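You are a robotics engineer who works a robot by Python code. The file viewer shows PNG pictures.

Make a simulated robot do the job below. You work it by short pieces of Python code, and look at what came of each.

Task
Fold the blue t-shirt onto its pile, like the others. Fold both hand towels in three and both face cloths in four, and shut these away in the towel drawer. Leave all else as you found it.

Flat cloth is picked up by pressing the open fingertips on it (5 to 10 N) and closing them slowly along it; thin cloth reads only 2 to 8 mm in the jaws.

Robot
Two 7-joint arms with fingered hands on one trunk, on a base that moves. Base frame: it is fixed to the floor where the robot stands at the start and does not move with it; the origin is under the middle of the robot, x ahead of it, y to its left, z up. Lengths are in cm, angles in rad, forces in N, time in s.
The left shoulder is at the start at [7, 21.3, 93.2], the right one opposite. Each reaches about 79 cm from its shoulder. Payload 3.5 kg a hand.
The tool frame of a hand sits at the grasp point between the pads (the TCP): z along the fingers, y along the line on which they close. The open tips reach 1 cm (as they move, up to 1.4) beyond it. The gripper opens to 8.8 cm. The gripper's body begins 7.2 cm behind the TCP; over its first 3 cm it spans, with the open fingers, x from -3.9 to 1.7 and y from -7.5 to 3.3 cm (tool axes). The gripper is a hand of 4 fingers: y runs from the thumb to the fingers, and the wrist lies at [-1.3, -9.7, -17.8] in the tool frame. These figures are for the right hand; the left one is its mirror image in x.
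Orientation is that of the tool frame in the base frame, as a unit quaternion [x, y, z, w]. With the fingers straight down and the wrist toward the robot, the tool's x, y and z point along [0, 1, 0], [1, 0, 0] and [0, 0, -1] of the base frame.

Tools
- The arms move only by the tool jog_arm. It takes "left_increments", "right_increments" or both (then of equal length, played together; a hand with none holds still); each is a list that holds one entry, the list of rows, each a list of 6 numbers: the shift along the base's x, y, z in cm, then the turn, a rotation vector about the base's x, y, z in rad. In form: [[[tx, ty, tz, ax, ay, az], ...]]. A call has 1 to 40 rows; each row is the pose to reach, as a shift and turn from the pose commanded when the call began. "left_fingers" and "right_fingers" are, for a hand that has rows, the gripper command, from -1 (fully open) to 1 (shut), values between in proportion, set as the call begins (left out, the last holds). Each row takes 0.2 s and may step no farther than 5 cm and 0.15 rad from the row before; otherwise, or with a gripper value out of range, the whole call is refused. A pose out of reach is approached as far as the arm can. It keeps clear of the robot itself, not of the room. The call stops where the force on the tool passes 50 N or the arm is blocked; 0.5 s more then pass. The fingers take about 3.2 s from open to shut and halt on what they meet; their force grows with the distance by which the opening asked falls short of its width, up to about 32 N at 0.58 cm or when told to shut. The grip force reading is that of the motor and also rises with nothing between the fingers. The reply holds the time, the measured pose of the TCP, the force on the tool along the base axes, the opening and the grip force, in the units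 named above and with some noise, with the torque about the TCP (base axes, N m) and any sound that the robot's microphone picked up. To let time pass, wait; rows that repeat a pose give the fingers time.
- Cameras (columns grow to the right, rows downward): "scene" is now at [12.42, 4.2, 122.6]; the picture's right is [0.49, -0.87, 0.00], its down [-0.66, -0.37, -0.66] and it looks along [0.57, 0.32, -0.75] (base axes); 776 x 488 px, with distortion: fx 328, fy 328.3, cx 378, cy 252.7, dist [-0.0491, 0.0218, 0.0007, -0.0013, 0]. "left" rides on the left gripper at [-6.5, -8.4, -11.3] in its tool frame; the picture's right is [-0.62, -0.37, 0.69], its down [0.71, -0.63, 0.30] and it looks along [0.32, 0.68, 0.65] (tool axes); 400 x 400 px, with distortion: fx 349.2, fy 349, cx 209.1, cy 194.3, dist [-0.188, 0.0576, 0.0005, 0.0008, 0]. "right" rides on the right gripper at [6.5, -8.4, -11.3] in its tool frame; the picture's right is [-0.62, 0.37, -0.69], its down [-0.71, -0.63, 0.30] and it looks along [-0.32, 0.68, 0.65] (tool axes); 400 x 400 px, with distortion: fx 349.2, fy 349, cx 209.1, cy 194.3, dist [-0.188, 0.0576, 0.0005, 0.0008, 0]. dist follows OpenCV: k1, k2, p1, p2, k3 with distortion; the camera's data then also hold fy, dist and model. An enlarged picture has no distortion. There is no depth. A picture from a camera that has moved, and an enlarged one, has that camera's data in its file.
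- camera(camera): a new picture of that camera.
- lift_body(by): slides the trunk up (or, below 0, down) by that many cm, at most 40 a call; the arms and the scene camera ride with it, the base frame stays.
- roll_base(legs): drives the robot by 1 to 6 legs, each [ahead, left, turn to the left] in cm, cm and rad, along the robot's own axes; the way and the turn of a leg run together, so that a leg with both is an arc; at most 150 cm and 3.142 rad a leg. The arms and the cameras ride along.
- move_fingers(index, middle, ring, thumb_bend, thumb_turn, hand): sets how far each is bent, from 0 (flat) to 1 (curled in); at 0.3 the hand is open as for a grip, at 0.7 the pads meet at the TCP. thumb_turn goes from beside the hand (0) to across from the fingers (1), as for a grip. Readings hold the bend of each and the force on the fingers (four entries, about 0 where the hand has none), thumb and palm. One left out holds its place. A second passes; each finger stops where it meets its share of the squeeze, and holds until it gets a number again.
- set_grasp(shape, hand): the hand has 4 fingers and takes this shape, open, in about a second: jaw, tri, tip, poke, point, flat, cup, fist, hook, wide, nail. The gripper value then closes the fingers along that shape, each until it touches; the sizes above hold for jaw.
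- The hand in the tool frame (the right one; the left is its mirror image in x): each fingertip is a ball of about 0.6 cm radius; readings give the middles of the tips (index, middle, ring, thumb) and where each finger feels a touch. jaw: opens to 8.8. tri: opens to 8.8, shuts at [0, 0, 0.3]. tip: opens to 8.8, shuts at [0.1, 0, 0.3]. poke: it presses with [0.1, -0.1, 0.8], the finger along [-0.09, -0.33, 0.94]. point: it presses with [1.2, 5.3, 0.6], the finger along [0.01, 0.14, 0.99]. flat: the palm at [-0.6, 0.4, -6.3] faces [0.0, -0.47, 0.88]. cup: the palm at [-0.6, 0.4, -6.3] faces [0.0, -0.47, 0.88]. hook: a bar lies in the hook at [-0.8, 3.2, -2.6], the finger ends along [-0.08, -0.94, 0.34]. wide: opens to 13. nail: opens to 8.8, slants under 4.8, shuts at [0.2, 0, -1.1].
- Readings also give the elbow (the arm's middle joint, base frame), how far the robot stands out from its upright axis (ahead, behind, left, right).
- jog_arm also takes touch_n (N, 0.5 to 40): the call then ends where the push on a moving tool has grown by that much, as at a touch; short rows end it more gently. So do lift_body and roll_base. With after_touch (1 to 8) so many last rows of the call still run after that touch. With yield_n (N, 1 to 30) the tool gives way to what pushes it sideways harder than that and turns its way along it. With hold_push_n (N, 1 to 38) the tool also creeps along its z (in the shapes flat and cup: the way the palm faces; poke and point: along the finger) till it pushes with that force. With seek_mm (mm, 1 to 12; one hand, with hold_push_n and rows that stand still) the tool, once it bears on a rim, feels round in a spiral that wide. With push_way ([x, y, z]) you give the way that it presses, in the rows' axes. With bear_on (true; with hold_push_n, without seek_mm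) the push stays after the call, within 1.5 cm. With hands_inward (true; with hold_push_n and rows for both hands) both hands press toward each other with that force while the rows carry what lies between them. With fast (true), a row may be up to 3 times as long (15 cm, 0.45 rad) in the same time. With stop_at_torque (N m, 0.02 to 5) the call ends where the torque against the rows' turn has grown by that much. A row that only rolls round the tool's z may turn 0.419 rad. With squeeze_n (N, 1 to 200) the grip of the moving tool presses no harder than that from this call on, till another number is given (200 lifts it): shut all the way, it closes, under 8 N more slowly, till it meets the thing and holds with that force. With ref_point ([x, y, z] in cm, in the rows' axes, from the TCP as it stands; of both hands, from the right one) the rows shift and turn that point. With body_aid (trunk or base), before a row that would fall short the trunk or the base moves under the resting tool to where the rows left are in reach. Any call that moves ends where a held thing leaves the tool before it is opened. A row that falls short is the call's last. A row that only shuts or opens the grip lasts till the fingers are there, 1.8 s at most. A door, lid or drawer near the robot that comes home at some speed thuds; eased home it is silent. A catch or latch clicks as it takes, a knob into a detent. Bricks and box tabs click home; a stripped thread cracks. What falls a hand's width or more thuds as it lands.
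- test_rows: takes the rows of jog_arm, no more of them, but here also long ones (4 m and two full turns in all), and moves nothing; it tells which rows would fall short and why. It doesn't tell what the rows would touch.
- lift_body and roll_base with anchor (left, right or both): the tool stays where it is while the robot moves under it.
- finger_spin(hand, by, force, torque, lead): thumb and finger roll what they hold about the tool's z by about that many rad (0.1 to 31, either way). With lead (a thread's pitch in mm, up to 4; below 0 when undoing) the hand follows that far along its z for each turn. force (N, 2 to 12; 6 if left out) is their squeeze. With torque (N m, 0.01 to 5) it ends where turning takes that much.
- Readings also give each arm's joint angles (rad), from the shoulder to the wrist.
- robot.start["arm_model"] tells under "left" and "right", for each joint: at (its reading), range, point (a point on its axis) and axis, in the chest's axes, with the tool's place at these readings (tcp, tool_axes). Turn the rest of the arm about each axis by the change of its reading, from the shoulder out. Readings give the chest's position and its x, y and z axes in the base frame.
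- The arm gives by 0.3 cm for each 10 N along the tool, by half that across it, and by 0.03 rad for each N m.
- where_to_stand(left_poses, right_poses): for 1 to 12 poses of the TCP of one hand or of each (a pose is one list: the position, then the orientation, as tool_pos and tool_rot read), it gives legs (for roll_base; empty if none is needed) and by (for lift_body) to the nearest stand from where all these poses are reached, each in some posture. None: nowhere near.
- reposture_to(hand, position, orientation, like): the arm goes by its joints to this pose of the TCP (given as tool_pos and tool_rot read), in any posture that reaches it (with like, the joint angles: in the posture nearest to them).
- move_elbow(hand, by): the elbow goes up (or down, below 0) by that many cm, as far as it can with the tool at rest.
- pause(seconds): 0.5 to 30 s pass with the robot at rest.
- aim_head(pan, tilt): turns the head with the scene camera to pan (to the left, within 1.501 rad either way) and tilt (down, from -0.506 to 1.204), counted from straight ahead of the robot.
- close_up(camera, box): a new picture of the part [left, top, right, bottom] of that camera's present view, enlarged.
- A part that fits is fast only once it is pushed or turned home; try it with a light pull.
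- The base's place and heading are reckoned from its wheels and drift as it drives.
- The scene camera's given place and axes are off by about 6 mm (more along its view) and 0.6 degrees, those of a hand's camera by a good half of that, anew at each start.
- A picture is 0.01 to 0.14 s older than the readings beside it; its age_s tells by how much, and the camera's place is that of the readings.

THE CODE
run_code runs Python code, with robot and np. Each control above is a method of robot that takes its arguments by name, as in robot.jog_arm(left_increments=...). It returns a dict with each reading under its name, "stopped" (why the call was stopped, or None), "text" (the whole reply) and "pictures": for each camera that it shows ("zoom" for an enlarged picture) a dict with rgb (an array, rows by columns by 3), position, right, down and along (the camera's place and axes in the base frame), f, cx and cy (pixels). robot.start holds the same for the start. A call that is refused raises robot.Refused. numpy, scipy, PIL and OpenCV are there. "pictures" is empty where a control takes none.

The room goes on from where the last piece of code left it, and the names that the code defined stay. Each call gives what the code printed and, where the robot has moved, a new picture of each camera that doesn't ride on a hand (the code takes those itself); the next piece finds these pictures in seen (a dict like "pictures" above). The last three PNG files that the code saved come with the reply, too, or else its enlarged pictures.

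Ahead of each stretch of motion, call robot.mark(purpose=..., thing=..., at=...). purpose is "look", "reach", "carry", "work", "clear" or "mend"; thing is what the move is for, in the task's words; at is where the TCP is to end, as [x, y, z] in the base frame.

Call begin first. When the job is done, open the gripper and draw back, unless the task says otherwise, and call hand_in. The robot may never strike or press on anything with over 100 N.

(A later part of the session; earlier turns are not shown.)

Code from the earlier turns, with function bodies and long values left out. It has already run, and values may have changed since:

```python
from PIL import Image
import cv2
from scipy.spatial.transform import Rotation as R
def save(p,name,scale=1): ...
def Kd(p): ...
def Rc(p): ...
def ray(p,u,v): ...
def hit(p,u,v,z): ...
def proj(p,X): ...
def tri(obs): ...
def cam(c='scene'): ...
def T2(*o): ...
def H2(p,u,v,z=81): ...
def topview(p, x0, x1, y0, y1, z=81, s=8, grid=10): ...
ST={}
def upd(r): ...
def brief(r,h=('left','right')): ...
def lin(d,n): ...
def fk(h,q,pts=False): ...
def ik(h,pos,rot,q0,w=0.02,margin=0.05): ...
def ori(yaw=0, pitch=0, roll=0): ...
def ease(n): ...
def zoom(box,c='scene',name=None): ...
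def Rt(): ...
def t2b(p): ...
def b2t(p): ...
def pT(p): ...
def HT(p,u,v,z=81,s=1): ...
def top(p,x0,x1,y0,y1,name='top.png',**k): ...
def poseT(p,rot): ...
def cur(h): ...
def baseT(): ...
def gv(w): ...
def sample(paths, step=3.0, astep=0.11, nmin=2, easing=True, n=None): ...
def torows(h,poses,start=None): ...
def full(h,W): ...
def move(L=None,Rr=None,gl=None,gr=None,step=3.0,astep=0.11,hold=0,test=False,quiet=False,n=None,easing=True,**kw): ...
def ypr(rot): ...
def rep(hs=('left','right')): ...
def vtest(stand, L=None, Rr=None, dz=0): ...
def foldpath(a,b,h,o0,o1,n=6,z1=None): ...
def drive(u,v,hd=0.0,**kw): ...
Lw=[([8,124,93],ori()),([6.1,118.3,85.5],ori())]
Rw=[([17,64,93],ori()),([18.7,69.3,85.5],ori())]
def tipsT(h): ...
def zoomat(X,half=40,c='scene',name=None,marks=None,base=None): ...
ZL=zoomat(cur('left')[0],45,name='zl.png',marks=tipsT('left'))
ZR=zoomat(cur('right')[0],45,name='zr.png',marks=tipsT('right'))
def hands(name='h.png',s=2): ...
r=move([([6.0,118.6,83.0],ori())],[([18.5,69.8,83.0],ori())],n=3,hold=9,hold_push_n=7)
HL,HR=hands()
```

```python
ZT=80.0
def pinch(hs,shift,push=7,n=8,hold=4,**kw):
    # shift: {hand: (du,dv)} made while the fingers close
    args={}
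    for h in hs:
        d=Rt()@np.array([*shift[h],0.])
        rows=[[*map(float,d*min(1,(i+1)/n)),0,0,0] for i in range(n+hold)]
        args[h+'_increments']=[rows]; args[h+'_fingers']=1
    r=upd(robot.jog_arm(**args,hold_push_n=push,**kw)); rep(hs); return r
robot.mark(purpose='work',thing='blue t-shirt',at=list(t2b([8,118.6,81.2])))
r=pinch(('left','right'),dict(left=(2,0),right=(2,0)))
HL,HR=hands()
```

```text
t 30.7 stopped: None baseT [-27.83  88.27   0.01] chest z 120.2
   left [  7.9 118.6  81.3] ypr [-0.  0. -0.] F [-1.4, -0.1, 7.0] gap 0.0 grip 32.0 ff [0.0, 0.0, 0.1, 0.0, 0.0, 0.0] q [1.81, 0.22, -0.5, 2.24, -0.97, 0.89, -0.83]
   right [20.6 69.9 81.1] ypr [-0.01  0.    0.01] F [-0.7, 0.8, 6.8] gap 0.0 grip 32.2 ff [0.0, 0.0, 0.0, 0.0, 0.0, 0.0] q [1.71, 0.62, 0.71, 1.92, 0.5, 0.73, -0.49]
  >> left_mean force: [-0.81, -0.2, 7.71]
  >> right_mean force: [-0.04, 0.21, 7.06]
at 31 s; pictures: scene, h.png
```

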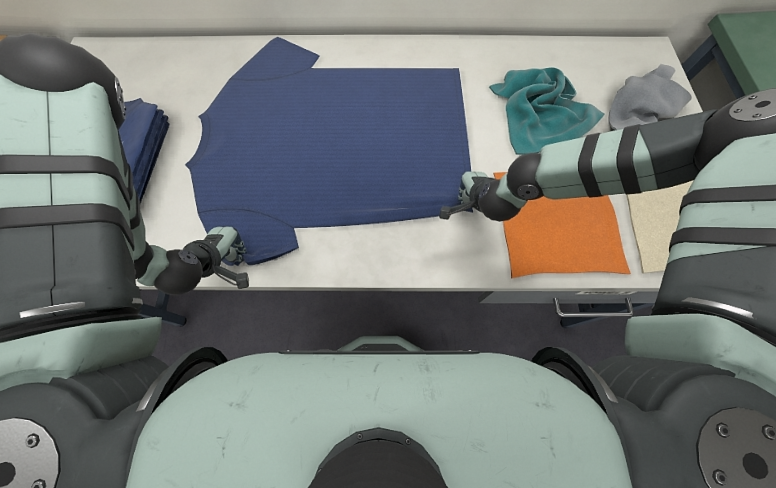

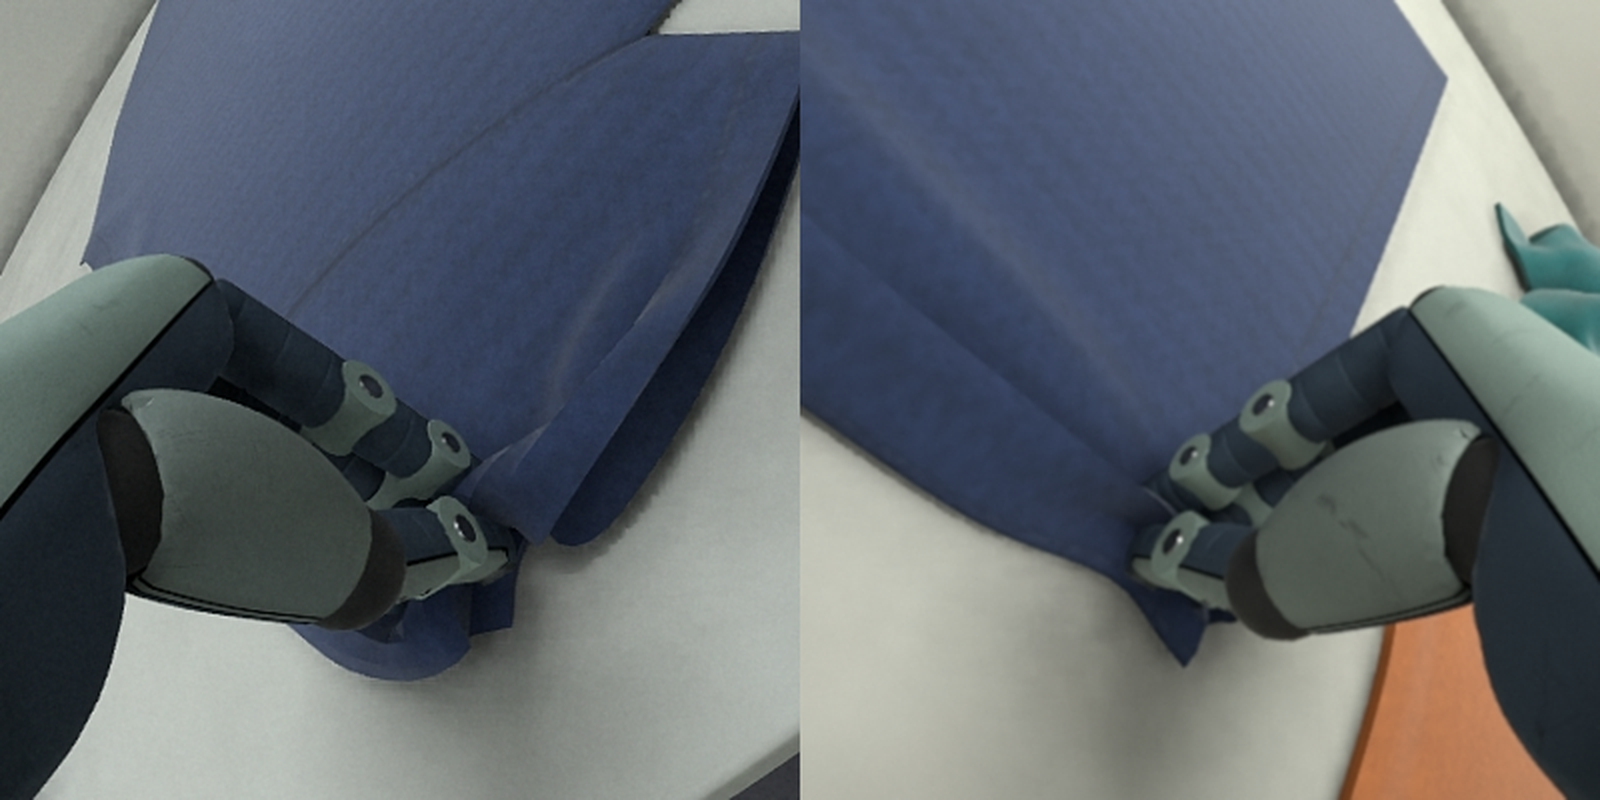

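```python
robot.mark(purpose='work',thing='blue t-shirt',at=list(t2b([43,118.6,84])))
Lw=[([10,118.6,88],ori()),([17,118.6,94],ori()),([26,118.6,96.5],ori())]
Rw=[([21.3,69.9,83.3],ori()),([23.4,69.9,85],ori()),([26.2,69.9,85.8],ori())]
move(Lw,Rw,test=True)
r=move(Lw,Rw,step=2.5)
HL,HR=hands()
Z=zoom([170,120,540,300],name='z.png')
```

```text
11 rows: ['every row is in reach']
t 34.2 stopped: None baseT [-27.83  88.27   0.01] chest z 120.16
   left [ 26.1 118.6  96.3] ypr [-0. -0. -0.] F [-0.3, 0.1, -0.2] gap 0.0 grip 32.0 ff [0.1, 0.0, 0.0, 0.0, 0.0, 0.1] q [2.23, -0.15, -0.6, 1.87, -0.63, 0.24, -0.03]
   right [26.2 69.8 85.4] ypr [ 0.01 -0.   -0.01] F [0.0, 0.2, 0.0] gap 0.0 grip 32.1 ff [0.1, 0.0, 0.0, 0.0, 0.1, 0.0] q [1.82, 0.58, 0.76, 1.8, 0.59, 0.53, -0.48]
at 35 s; pictures: scene, h.png, z.png
```

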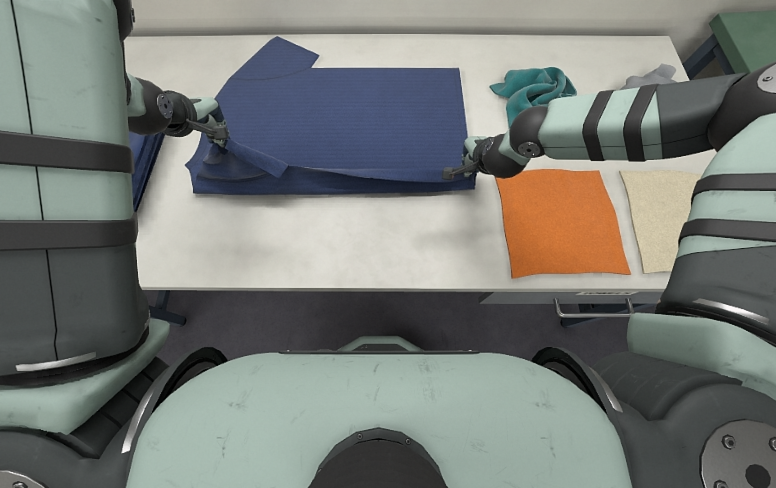

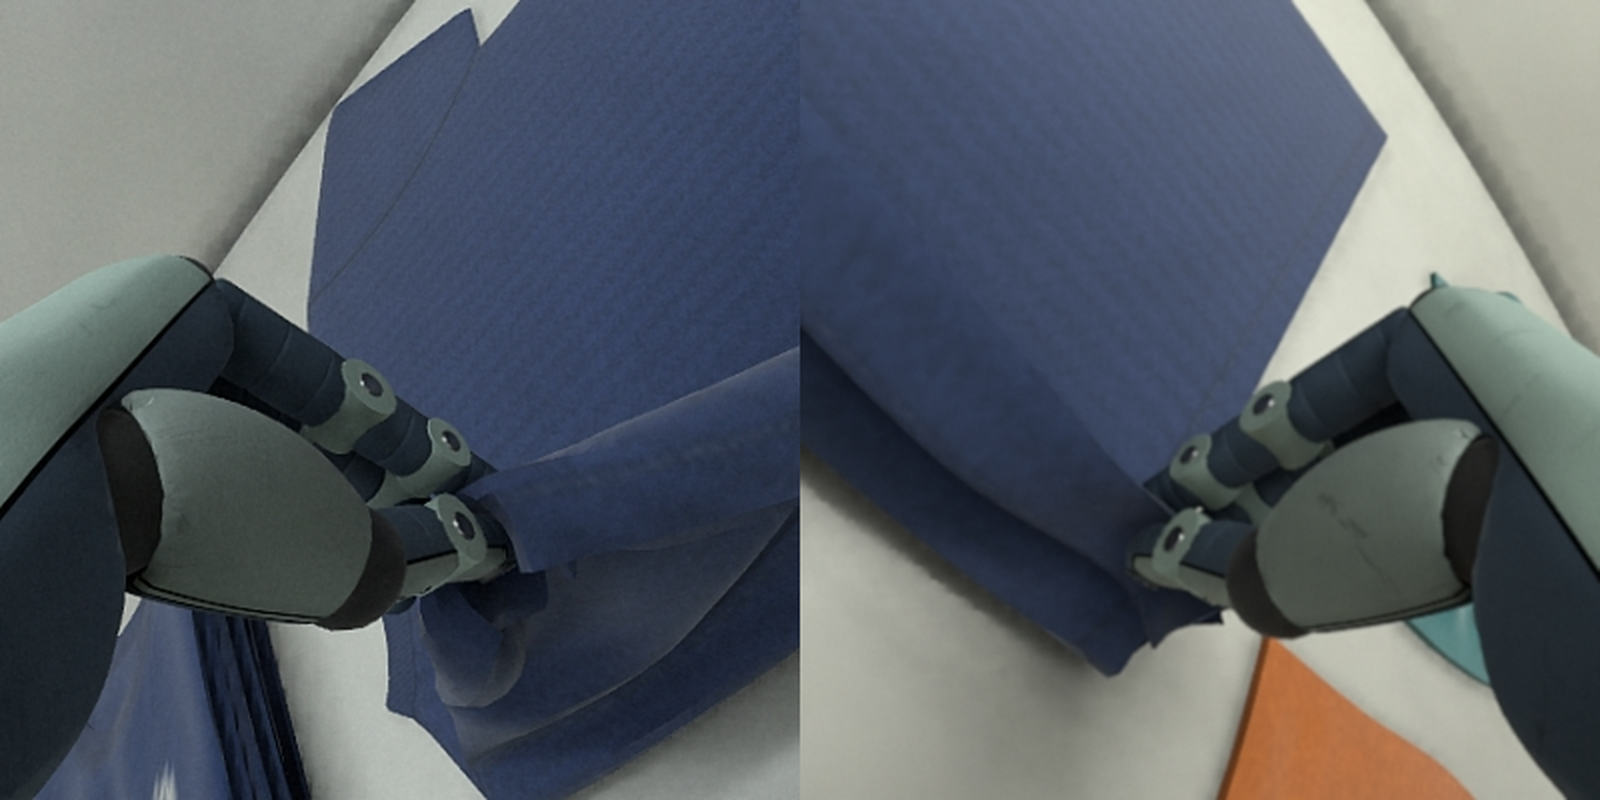

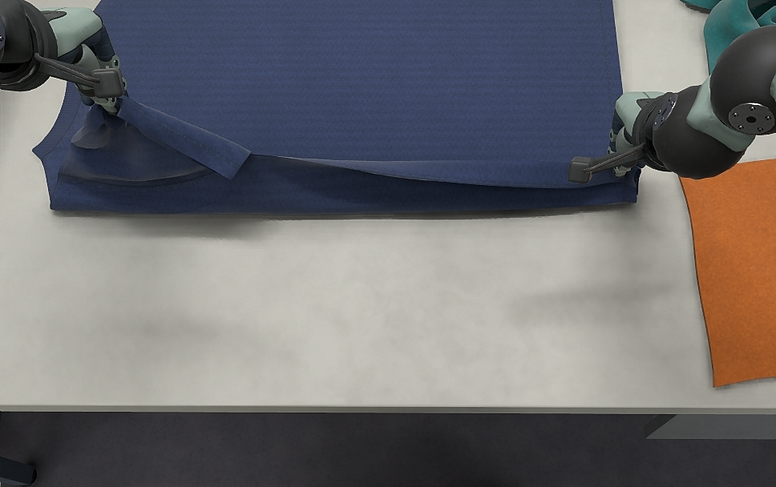

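```python
Lw=[([34,118.6,93.5],ori(0,0.05)),([40,118.6,88],ori(0,0.12)),([42.5,118.6,83.5],ori(0,0.15))]
Rw=[([28.3,69.9,85.1],ori()),([30,69.9,84],ori()),([30.8,69.9,83.2],ori())]
move(Lw,Rw,test=True)
r=move(Lw,Rw,step=2.2)
HL,HR=hands()
S=cam(); Z=zoom([170,20,540,250]); top(Z,10,80,55,145,s=12,z=80.8,grid=5)
```

```text
9 rows: ['every row is in reach']
t 38.0 stopped: None baseT [-27.83  88.27   0.01] chest z 120.16
   left [ 42.5 118.6  83.4] ypr [-0.    0.15  0.  ] F [-0.5, -0.1, 0.1] gap 0.0 grip 32.4 ff [0.0, 0.0, 0.1, 0.0, 0.0, 0.1] q [1.59, 0.05, -0.43, 0.84, -0.34, 0.1, 0.23]
   right [30.8 69.9 83.2] ypr [-0. -0.  0.] F [-0.1, 0.3, 0.2] gap 0.0 grip 32.2 ff [0.0, 0.1, 0.1, 0.0, 0.0, 0.0] q [1.73, 0.48, 0.76, 1.54, 0.51, 0.41, -0.55]
at 38 s; pictures: scene, h.png, top.png
```

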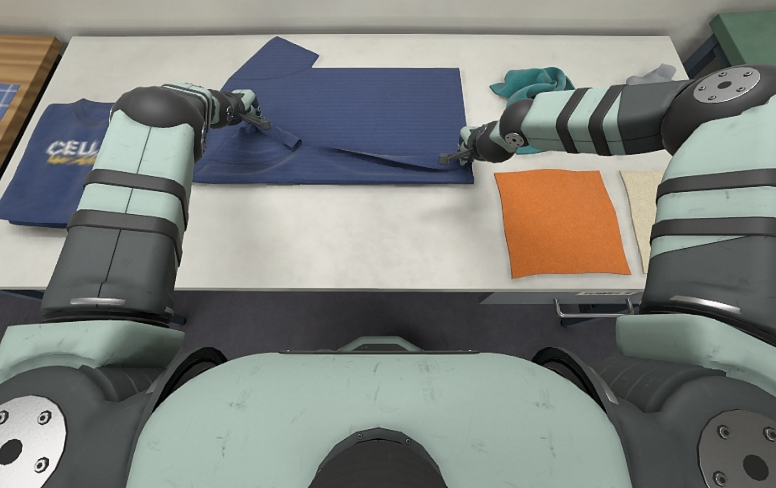

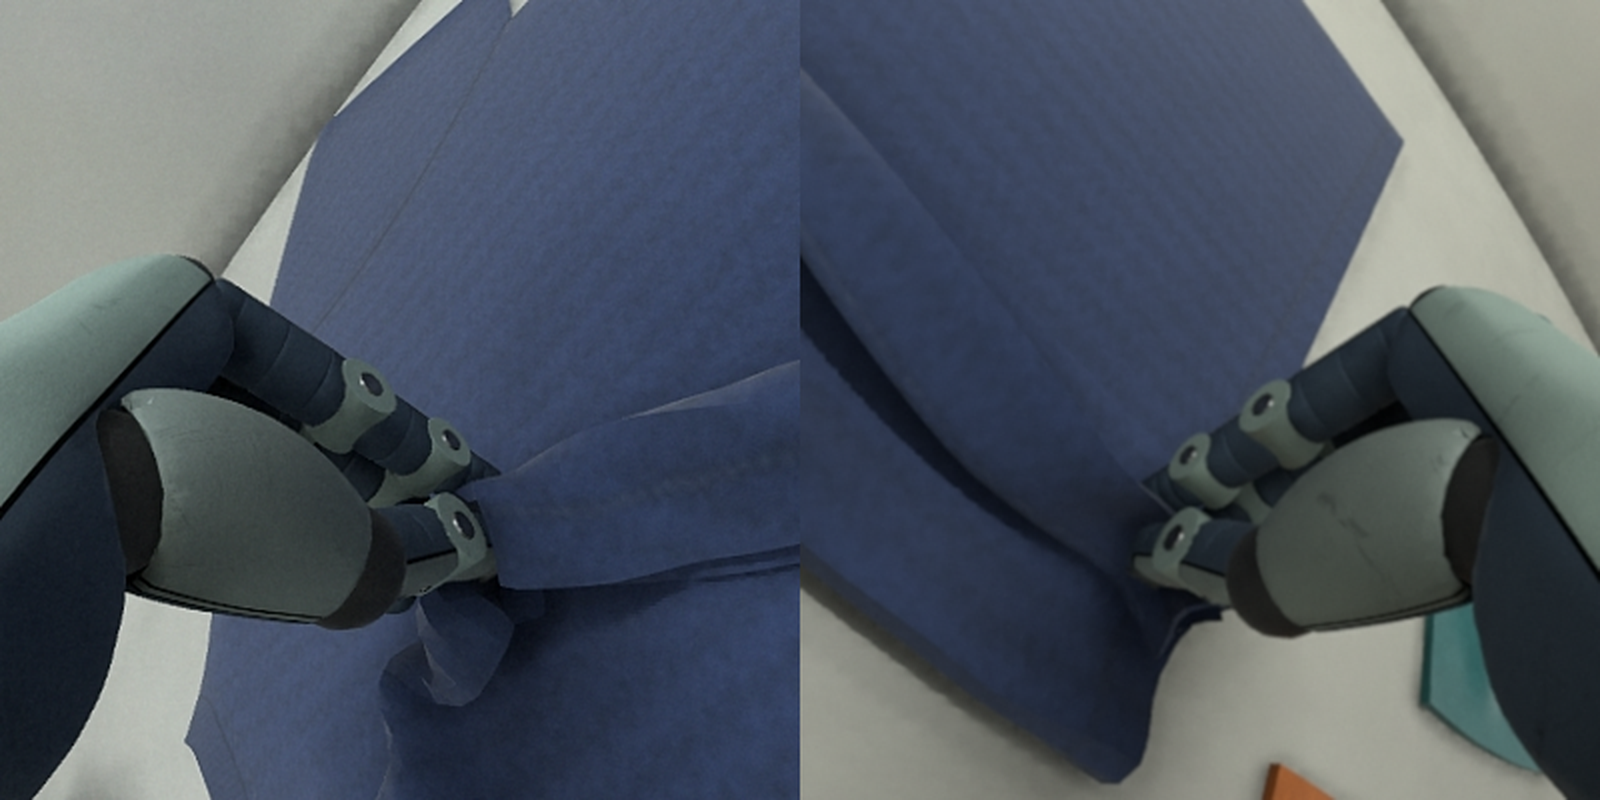

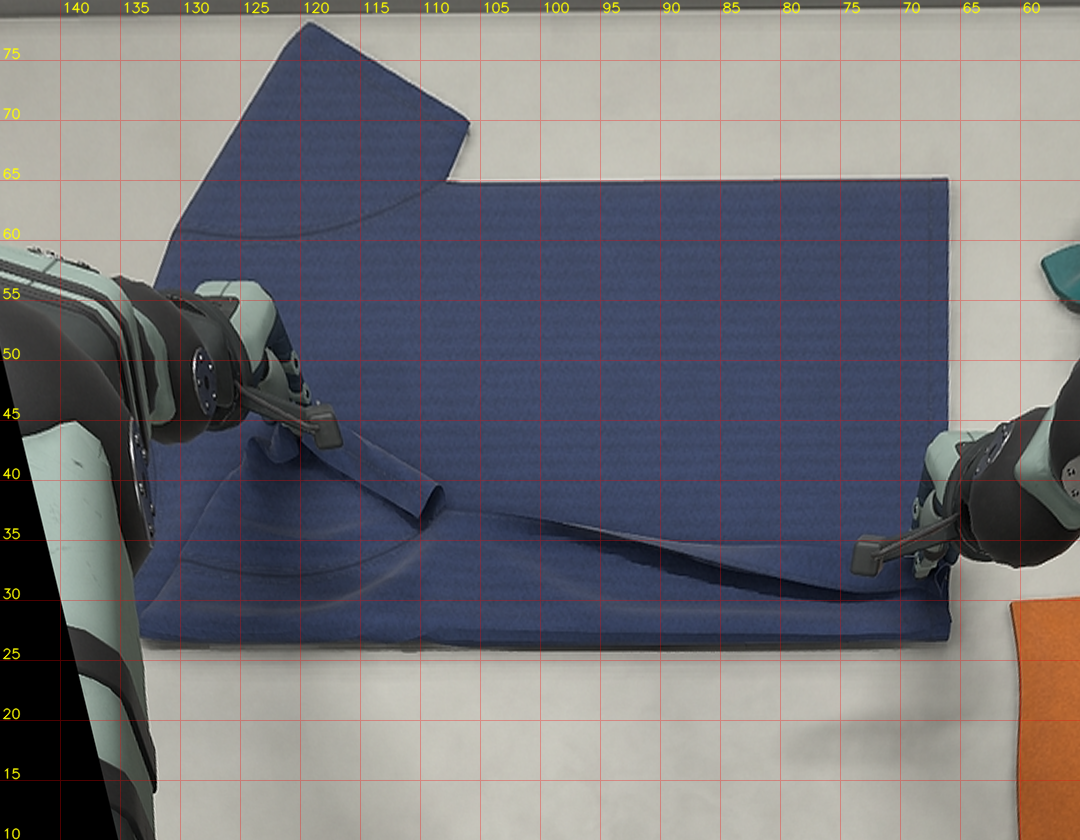

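```python
robot.mark(purpose='clear',thing='blue t-shirt',at=list(t2b([46,118.6,90])))
r=move([([44.5,118.6,83.6],ori(0,0.2))],[([33.2,69.9,83.2],ori())],gl=gv(4.4),gr=gv(4.4),n=8,easing=False,hold=1)
HL,HR=hands()
```

```text
t 40.9 stopped: None baseT [-27.83  88.27   0.01] chest z 120.31
   left [ 44.5 118.5  83.6] ypr [0.  0.2 0. ] F [-0.4, 0.0, 0.1] gap 4.38 grip 0.1 ff [0.0, 0.0, 0.1, 0.0, 0.0, 0.1] q [1.52, 0.08, -0.41, 0.69, -0.31, 0.07, 0.26]
   right [33.2 69.9 83.2] ypr [-0.    0.01 -0.01] F [-0.1, 0.0, 0.0] gap 4.46 grip 0.1 ff [0.0, 0.0, 0.1, 0.0, 0.0, 0.0] q [1.68, 0.45, 0.79, 1.42, 0.51, 0.35, -0.59]
at 41 s; pictures: scene, h.png
```

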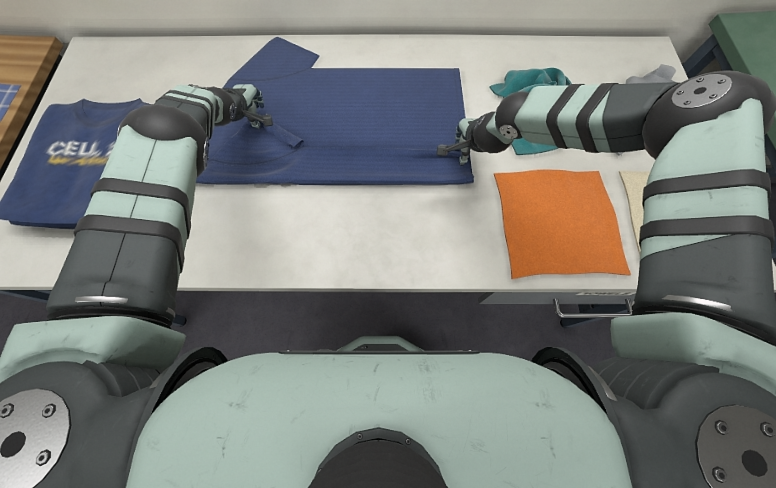

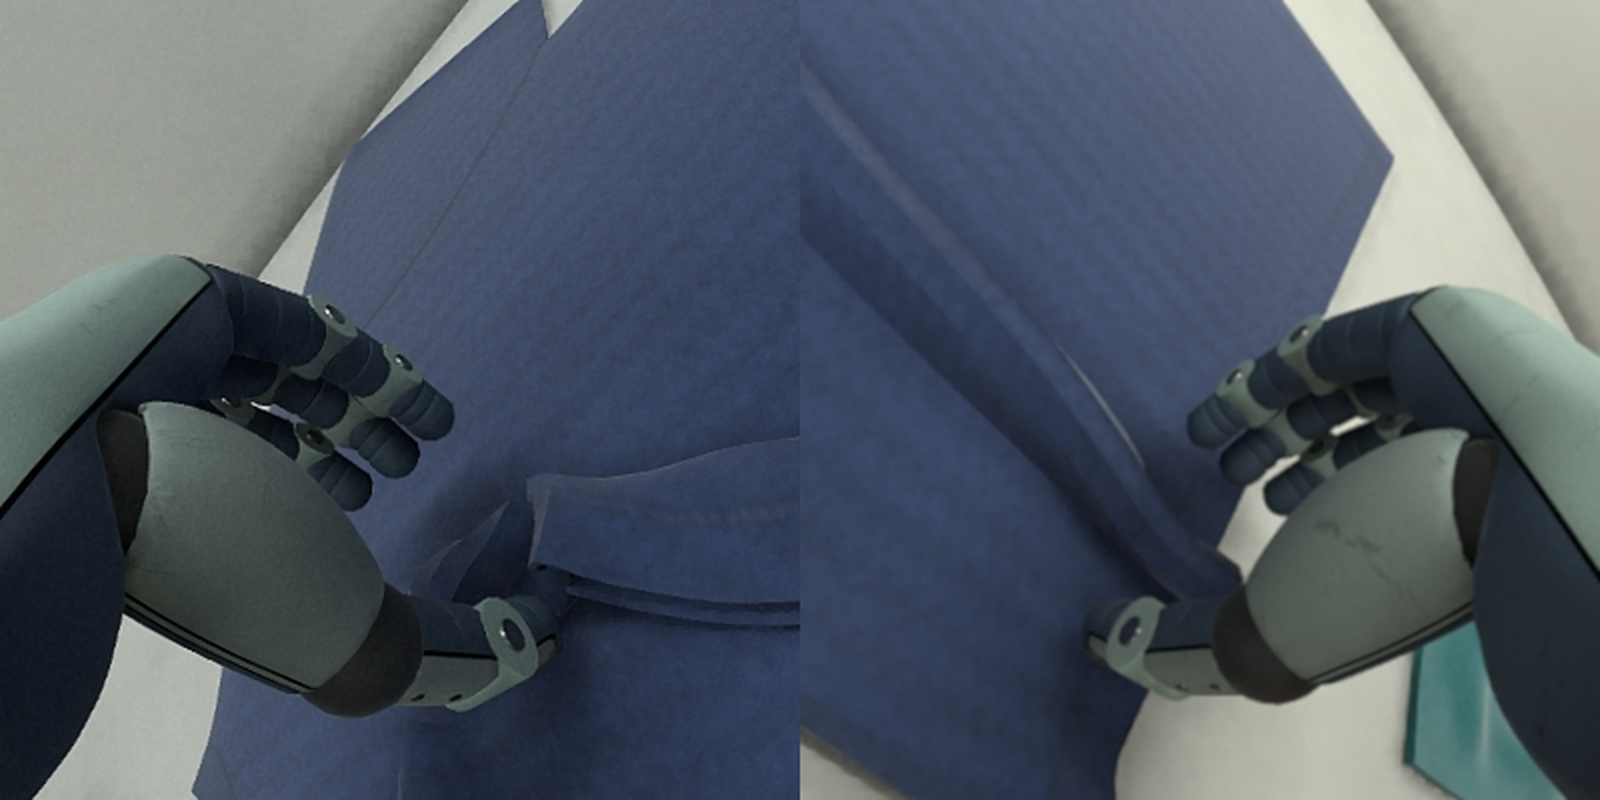

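```python
Z=zoom([215,80,335,170],name='z1.png'); Z=zoom([380,110,490,190],name='z2.png')
def at_tip(h,tip,P,rot):
    return (np.array(P,float)-rot@np.array(ST[h+'_fingertips'][tip]),rot)
print(tipsT('left'),tipsT('right'))
Lw=[at_tip('left',3,[42.2,118.3,82.0],ori(0,0.22)),at_tip('left',3,[49,117,82.2],ori(0,0.6))]
Rw=[at_tip('right',3,[30.6,69.9,82.0],ori(0,0.08)),at_tip('right',3,[37.5,69.9,82.0],ori(0,0.15))]
move(Lw,Rw,test=True)
```

```text
[[ 47.31 118.08  83.82]
 [ 47.23 119.32  83.63]
 [ 47.34 120.76  84.17]
 [ 41.7  118.51  82.85]] [[36.02 70.38 82.88]
 [35.93 68.99 82.88]
 [36.12 67.57 83.2 ]
 [30.28 69.92 82.81]]
5 rows: ['left hand would fall short: row 4, 5 (row 4: the arm is stretched; short by 1.1 cm and 0.052 rad; the last pose is in reach with the trunk moved by -5.0 cm; with body_aid the robot looks for a place from which the rows are in reach)']
at 41 s; pictures: scene, z1.png, z2.png
```

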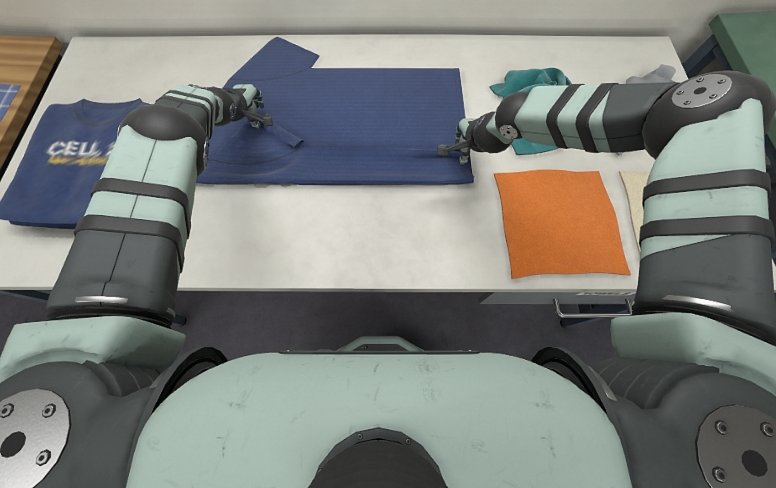

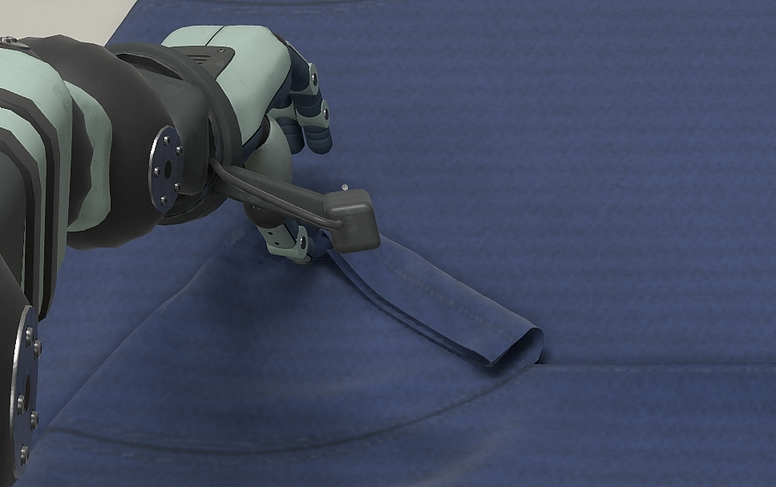

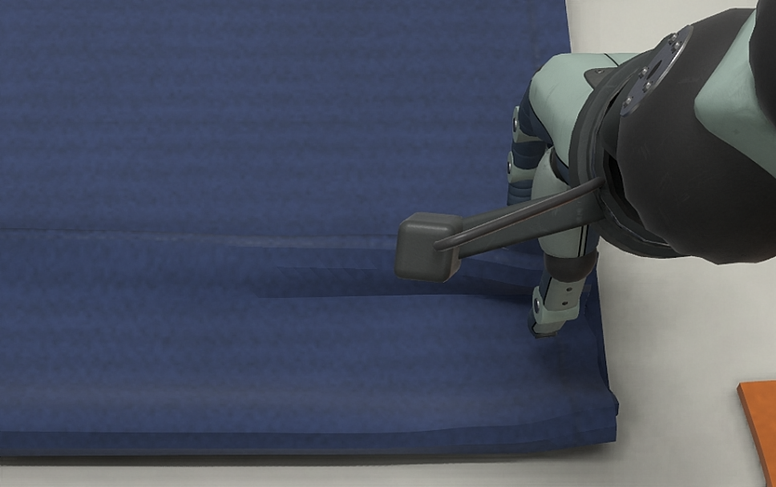

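```python
for u in (60,66,70,72,74,76):
    w=robot.where_to_stand(left_poses=[poseT([u,118,81],ori())],right_poses=[poseT([62,69.5,81],ori())]); print(u,w['legs'],w['by'])
for st in ((-4,95,0),(-4,97,-0.15),(-4,97,-0.25),(-2,97,-0.15)):
  for dz in(-10,-16):
    Lw=[([60,118,88],ori()),([74,118.5,84],ori(-0.1)),([74,118.5,81],ori(-0.1))]
    Rw=[([55,69.5,88],ori()),([62,69.5,84],ori()),([62,69.5,81],ori())]
    print(st,dz,[s[:120] for s in vtest(st,Lw,Rw,dz)])
```

```text
60 [[30.0, 0.0, 0.0]] -10.0
66 [[30.0, 7.5, 0.0]] -20.0
70 [[30.0, 7.5, 0.0], [0.0, 0.0, -0.262]] -20.0
72 [[30.0, 7.5, 0.0], [0.0, 0.0, -0.262]] -20.0
74 [[30.0, 7.5, 0.0], [0.0, 0.0, -0.262]] -20.0
76 [[30.0, 7.5, 0.0], [0.0, 0.0, -0.262]] -20.0
(-4, 95, 0) -10 ['left hand would fall short: row 2, 3 (row 2: the arm is stretched; short by 3.1 cm and 0.017 rad; no clear posture reach']
(-4, 95, 0) -16 ['left hand would fall short: row 2, 3 (row 2: the arm is stretched; short by 2.5 cm and 0.017 rad; no clear posture reach']
(-4, 97, -0.15) -10 ['left hand would fall short: row 3 (row 3: the arm is stretched; short by 1.0 cm and 0.0 rad; the last pose is in reach w']
(-4, 97, -0.15) -16 ['every row is in reach']
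(-4, 97, -0.25) -10 ['every row is in reach']
(-4, 97, -0.25) -16 ['every row is in reach']
(-2, 97, -0.15) -10 ['every row is in reach']
(-2, 97, -0.15) -16 ['every row is in reach']
at 41 s; pictures: scene
```

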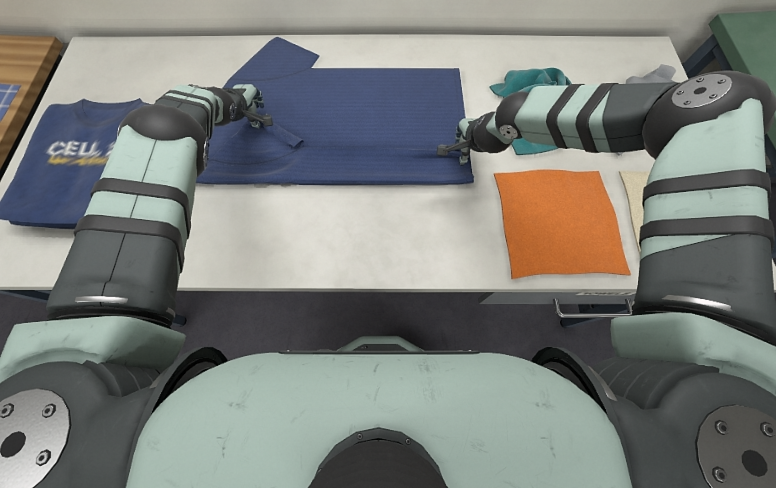

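```python
robot.mark(purpose='work',thing='blue t-shirt',at=list(t2b([50,113,83])))
r=upd(robot.lift_body(by=-10,anchor='both')); rep()
Lw=[at_tip('left',3,[39.5,116.5,82.6],ori(-0.1,0.3)),at_tip('left',3,[38.8,115.3,81.7],ori(-0.2,0.35))]
Rw=[at_tip('right',3,[30.4,69.9,82.3],ori(0,0.1)),at_tip('right',3,[30.8,69.9,81.8],ori(0,0.2))]
HL,HR=hands()
print(HT(HL,540,568,81.6,2),HT(HL,790,608,81.6,2),HT(HL,790,440,81.6,2))
```

```text
t 43.1 stopped: None baseT [-27.83  88.27   0.01] chest z 110.08
   left [ 44.4 118.5  83.7] ypr [0.  0.2 0. ] F [-0.4, 0.0, 0.0] gap 4.38 grip 0.1 ff [0.0, 0.1, 0.0, 0.1, 0.1, 0.1] q [1.83, 0.01, -0.49, 0.99, -0.41, 0.06, 0.25]
   right [33.2 69.9 83.2] ypr [-0.    0.01 -0.01] F [-0.1, 0.0, 0.2] gap 4.46 grip 0.0 ff [0.0, 0.0, 0.0, 0.0, 0.0, 0.0] q [1.93, 0.51, 0.84, 1.57, 0.7, 0.26, -0.53]
[ 43.3 118.2  81.6] [ 39.1 114.2  81.6] [ 41.5 112.4  81.6]
at 43 s; pictures: scene, h.png
```

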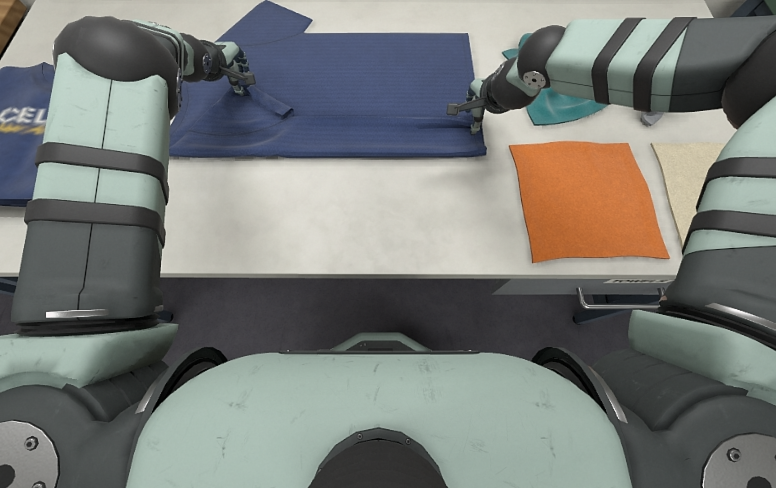

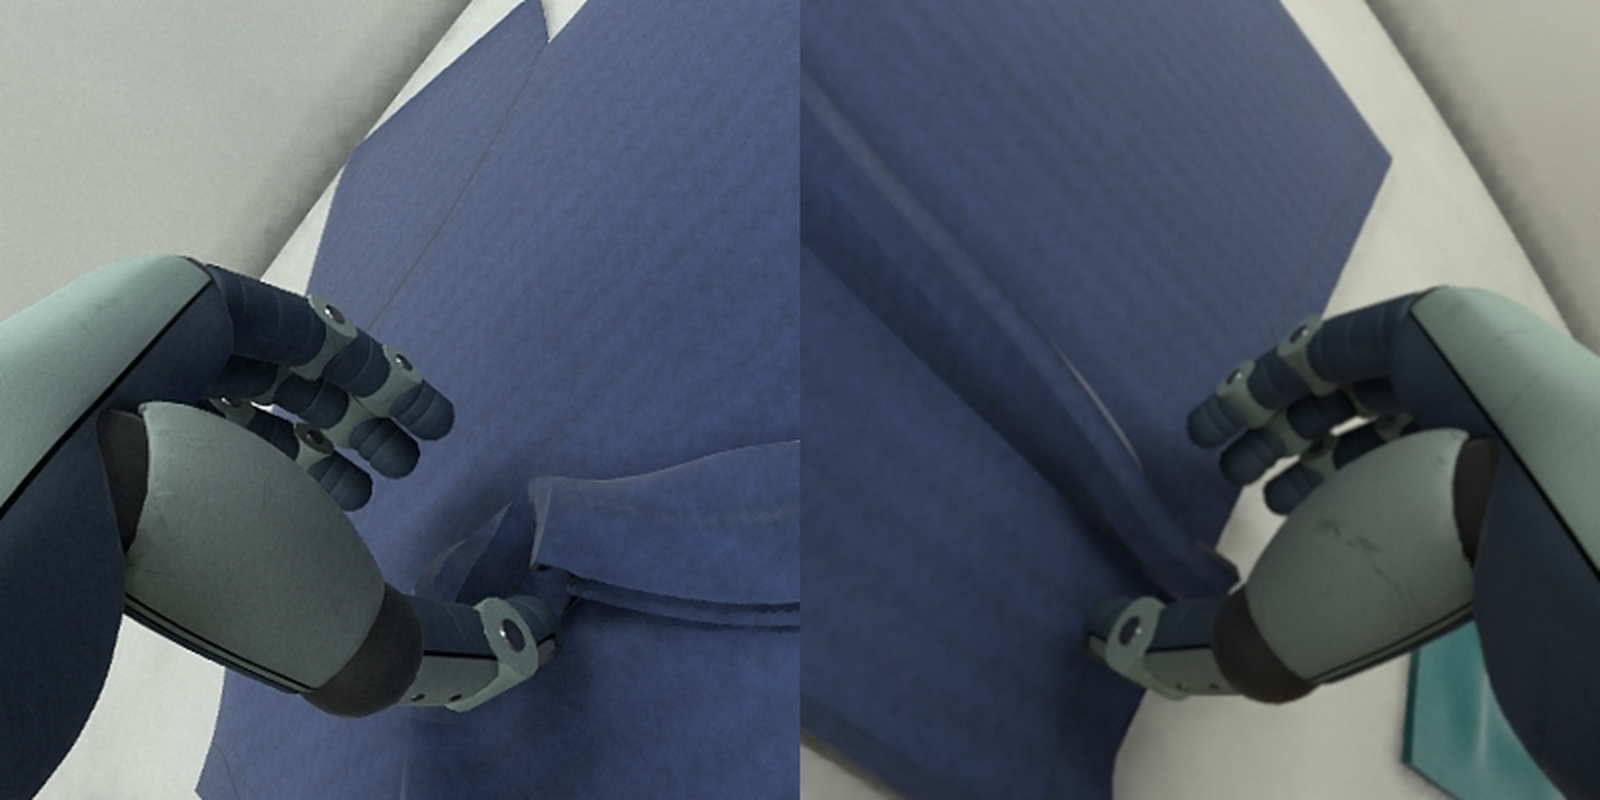

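```python
oL=ori(-0.2,0.35); oR=ori(0,0.2)
Lw=[at_tip('left',3,[39.9,117.6,81.65],ori(-0.1,0.3)),at_tip('left',3,[42.5,115.6,81.6],oL),at_tip('left',3,[45,113.9,82.0],oL),at_tip('left',3,[48.5,111.8,82.0],oL),at_tip('left',3,[51,111,86],oL)]
Rw=[at_tip('right',3,[30.7,69.9,81.9],ori(0,0.1)),at_tip('right',3,[33,69.9,81.7],oR),at_tip('right',3,[35.5,69.9,81.7],oR),at_tip('right',3,[38,69.9,81.7],oR),at_tip('right',3,[41,69.9,86],oR)]
move(Lw,Rw,test=True,step=1.5)
r=move(Lw,Rw,step=1.5)
HL,HR=hands()
Z=zoom([150,0,520,200]); top(Z,15,80,55,145,s=12,z=80.8,grid=5)
```

```text
15 rows: ['left hand would fall short: row 10, 11, 12, 13, 14, 15 (row 10: the arm is stretched; short by 0.4 cm and 0.0 rad; no clear posture reaches the last pose from here; it does with the base 10.0 cm ahead and 0.0 to the left; with body_aid the robot looks for a place from which the rows are in reach)']
t 45.8 stopped: None baseT [-27.83  88.27   0.01] chest z 110.25
   left [ 50.9 111.6  83. ] ypr [-0.2   0.35  0.  ] F [-0.6, 0.5, -0.3] gap 4.38 grip 0.0 ff [0.0, 0.1, 0.0, 0.0, 0.0, 0.1] q [1.44, 0.14, -0.01, 0.2, -0.31, -0.24, -0.09]
   right [40.7 69.9 82.5] ypr [0.   0.19 0.  ] F [-0.1, -0.2, 0.3] gap 4.46 grip 0.2 ff [0.1, 0.0, 0.0, 0.0, 0.1, 0.0] q [1.81, 0.42, 0.8, 1.31, 0.47, 0.31, -0.64]
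  >> left hand out of reach, approached as far as the arm can: row 10 (row 10: the arm is stretched; short by 0.4 cm and 0.0 rad)
at 46 s; pictures: scene, h.png, top.png
```

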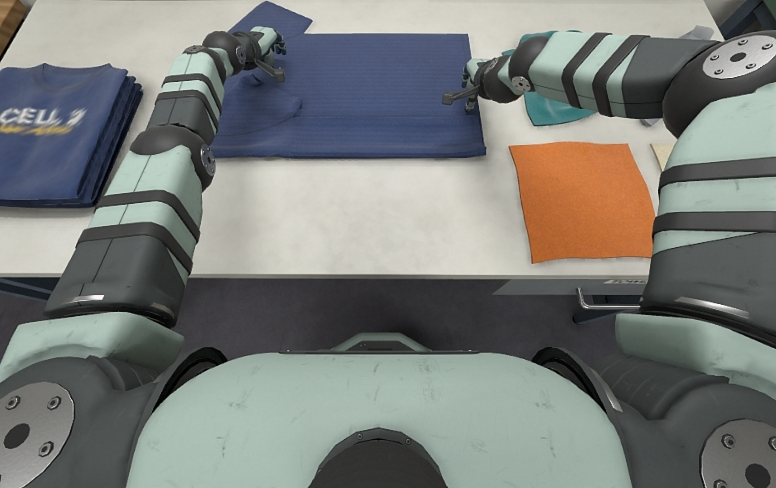

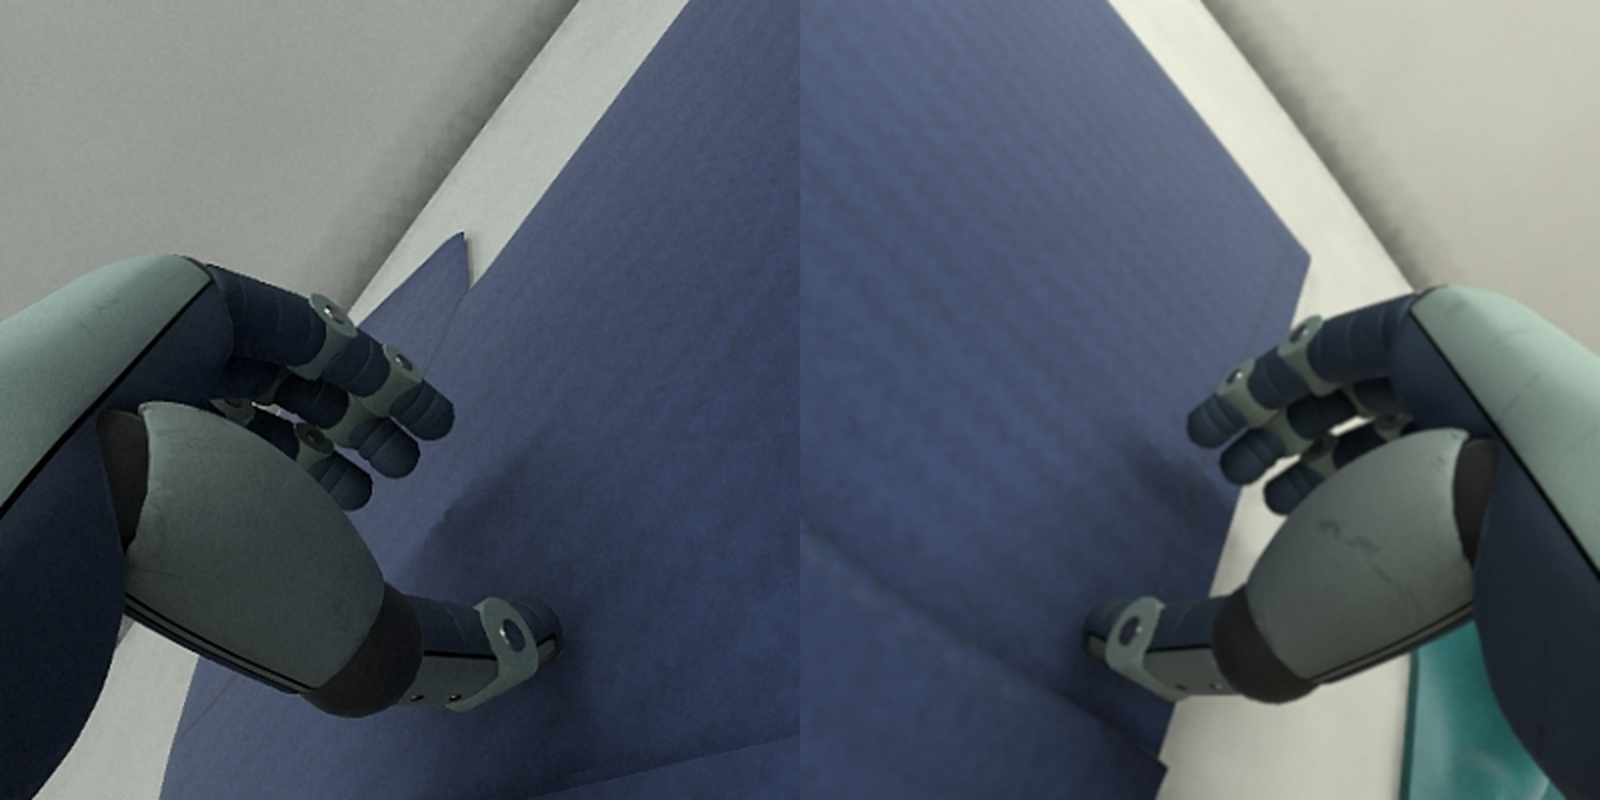

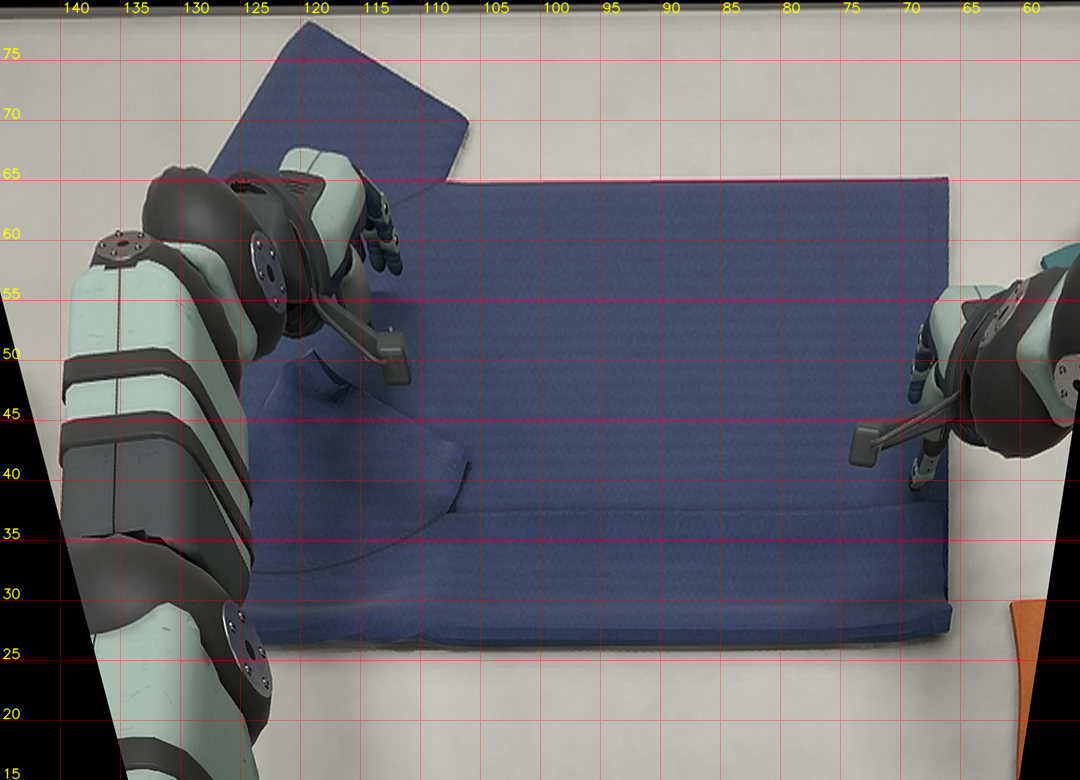

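```python
def okrows(t): return 'fall short' not in t['text']
def go(L=None,Rr=None,**k):
    kk={a:k[a] for a in('step','astep','n','easing') if a in k}
    import io,contextlib
    buf=io.StringIO()
    with contextlib.redirect_stdout(buf): t=move(L,Rr,test=True,**kk)
    if not okrows(t): print('NOT MOVED',buf.getvalue()); raise RuntimeError('rows short')
    return move(L,Rr,**k)
def fromstand(stand,p,ro,dz=0):
    b=baseT(); Q=R.from_euler('z',b[2]-stand[2]).as_matrix()
    return (Q@(np.array(p,float)-[stand[0],stand[1],dz])+[b[0],b[1],0],Q@ro)
st=(-4,97,-0.22)
robot.mark(purpose='reach',thing='blue t-shirt',at=list(t2b([74.5,118.5,82])))
a=fromstand(st,[69,118.5,88],ori(-0.1)); b=fromstand(st,[59,69.5,88],ori())
print(a[0],b[0])
r=go([([48.5,112.5,86.5],ori(-0.1,0.25)),a],[([39.5,70,86.5],ori(0.05,0.12)),b],gl=gv(2.8),gr=gv(2.8))
r=drive(*st)
S=cam(); HL,HR=hands(); top(S,15,85,50,150,s=12,z=80.5,grid=5)
```

```text
[ 38.53 125.52  88.  ] [39.72 75.52 88.  ]
t 49.0 stopped: None baseT [-27.83  88.27   0.01] chest z 110.18
   left [ 38.3 125.5  88.2] ypr [ 0.13  0.   -0.  ] F [-0.3, 0.1, 0.0] gap 2.85 grip 0.0 ff [0.0, 0.1, 0.1, 0.0, 0.1, 0.0] q [2.06, 0.13, -0.46, 1.18, -0.42, -0.2, 0.14]
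   right [39.7 75.5 88. ] ypr [0.22 0.   0.  ] F [0.0, -0.2, 0.2] gap 2.86 grip 0.1 ff [0.0, 0.0, 0.0, 0.0, 0.0, 0.1] q [1.92, 0.29, 0.85, 1.16, 0.62, -0.09, -0.75]
t 51.7 stopped: None baseT [-4.23 97.71 -0.22] chest z 110.16
   left [ 68.6 119.   88.1] ypr [-0.09  0.   -0.  ] F [-0.3, 0.3, 0.2] gap 2.85 grip 0.2 ff [0.0, 0.1, 0.0, 0.0, 0.0, 0.0] q [2.06, 0.13, -0.46, 1.18, -0.42, -0.19, 0.14]
   right [59.  69.9 88. ] ypr [ 0. -0.  0.] F [0.2, 0.2, 0.2] gap 2.86 grip 0.0 ff [0.0, 0.0, 0.1, 0.0, 0.0, 0.1] q [1.92, 0.29, 0.85, 1.17, 0.62, -0.09, -0.75]
at 52 s; pictures: scene, h.png, top.png
```

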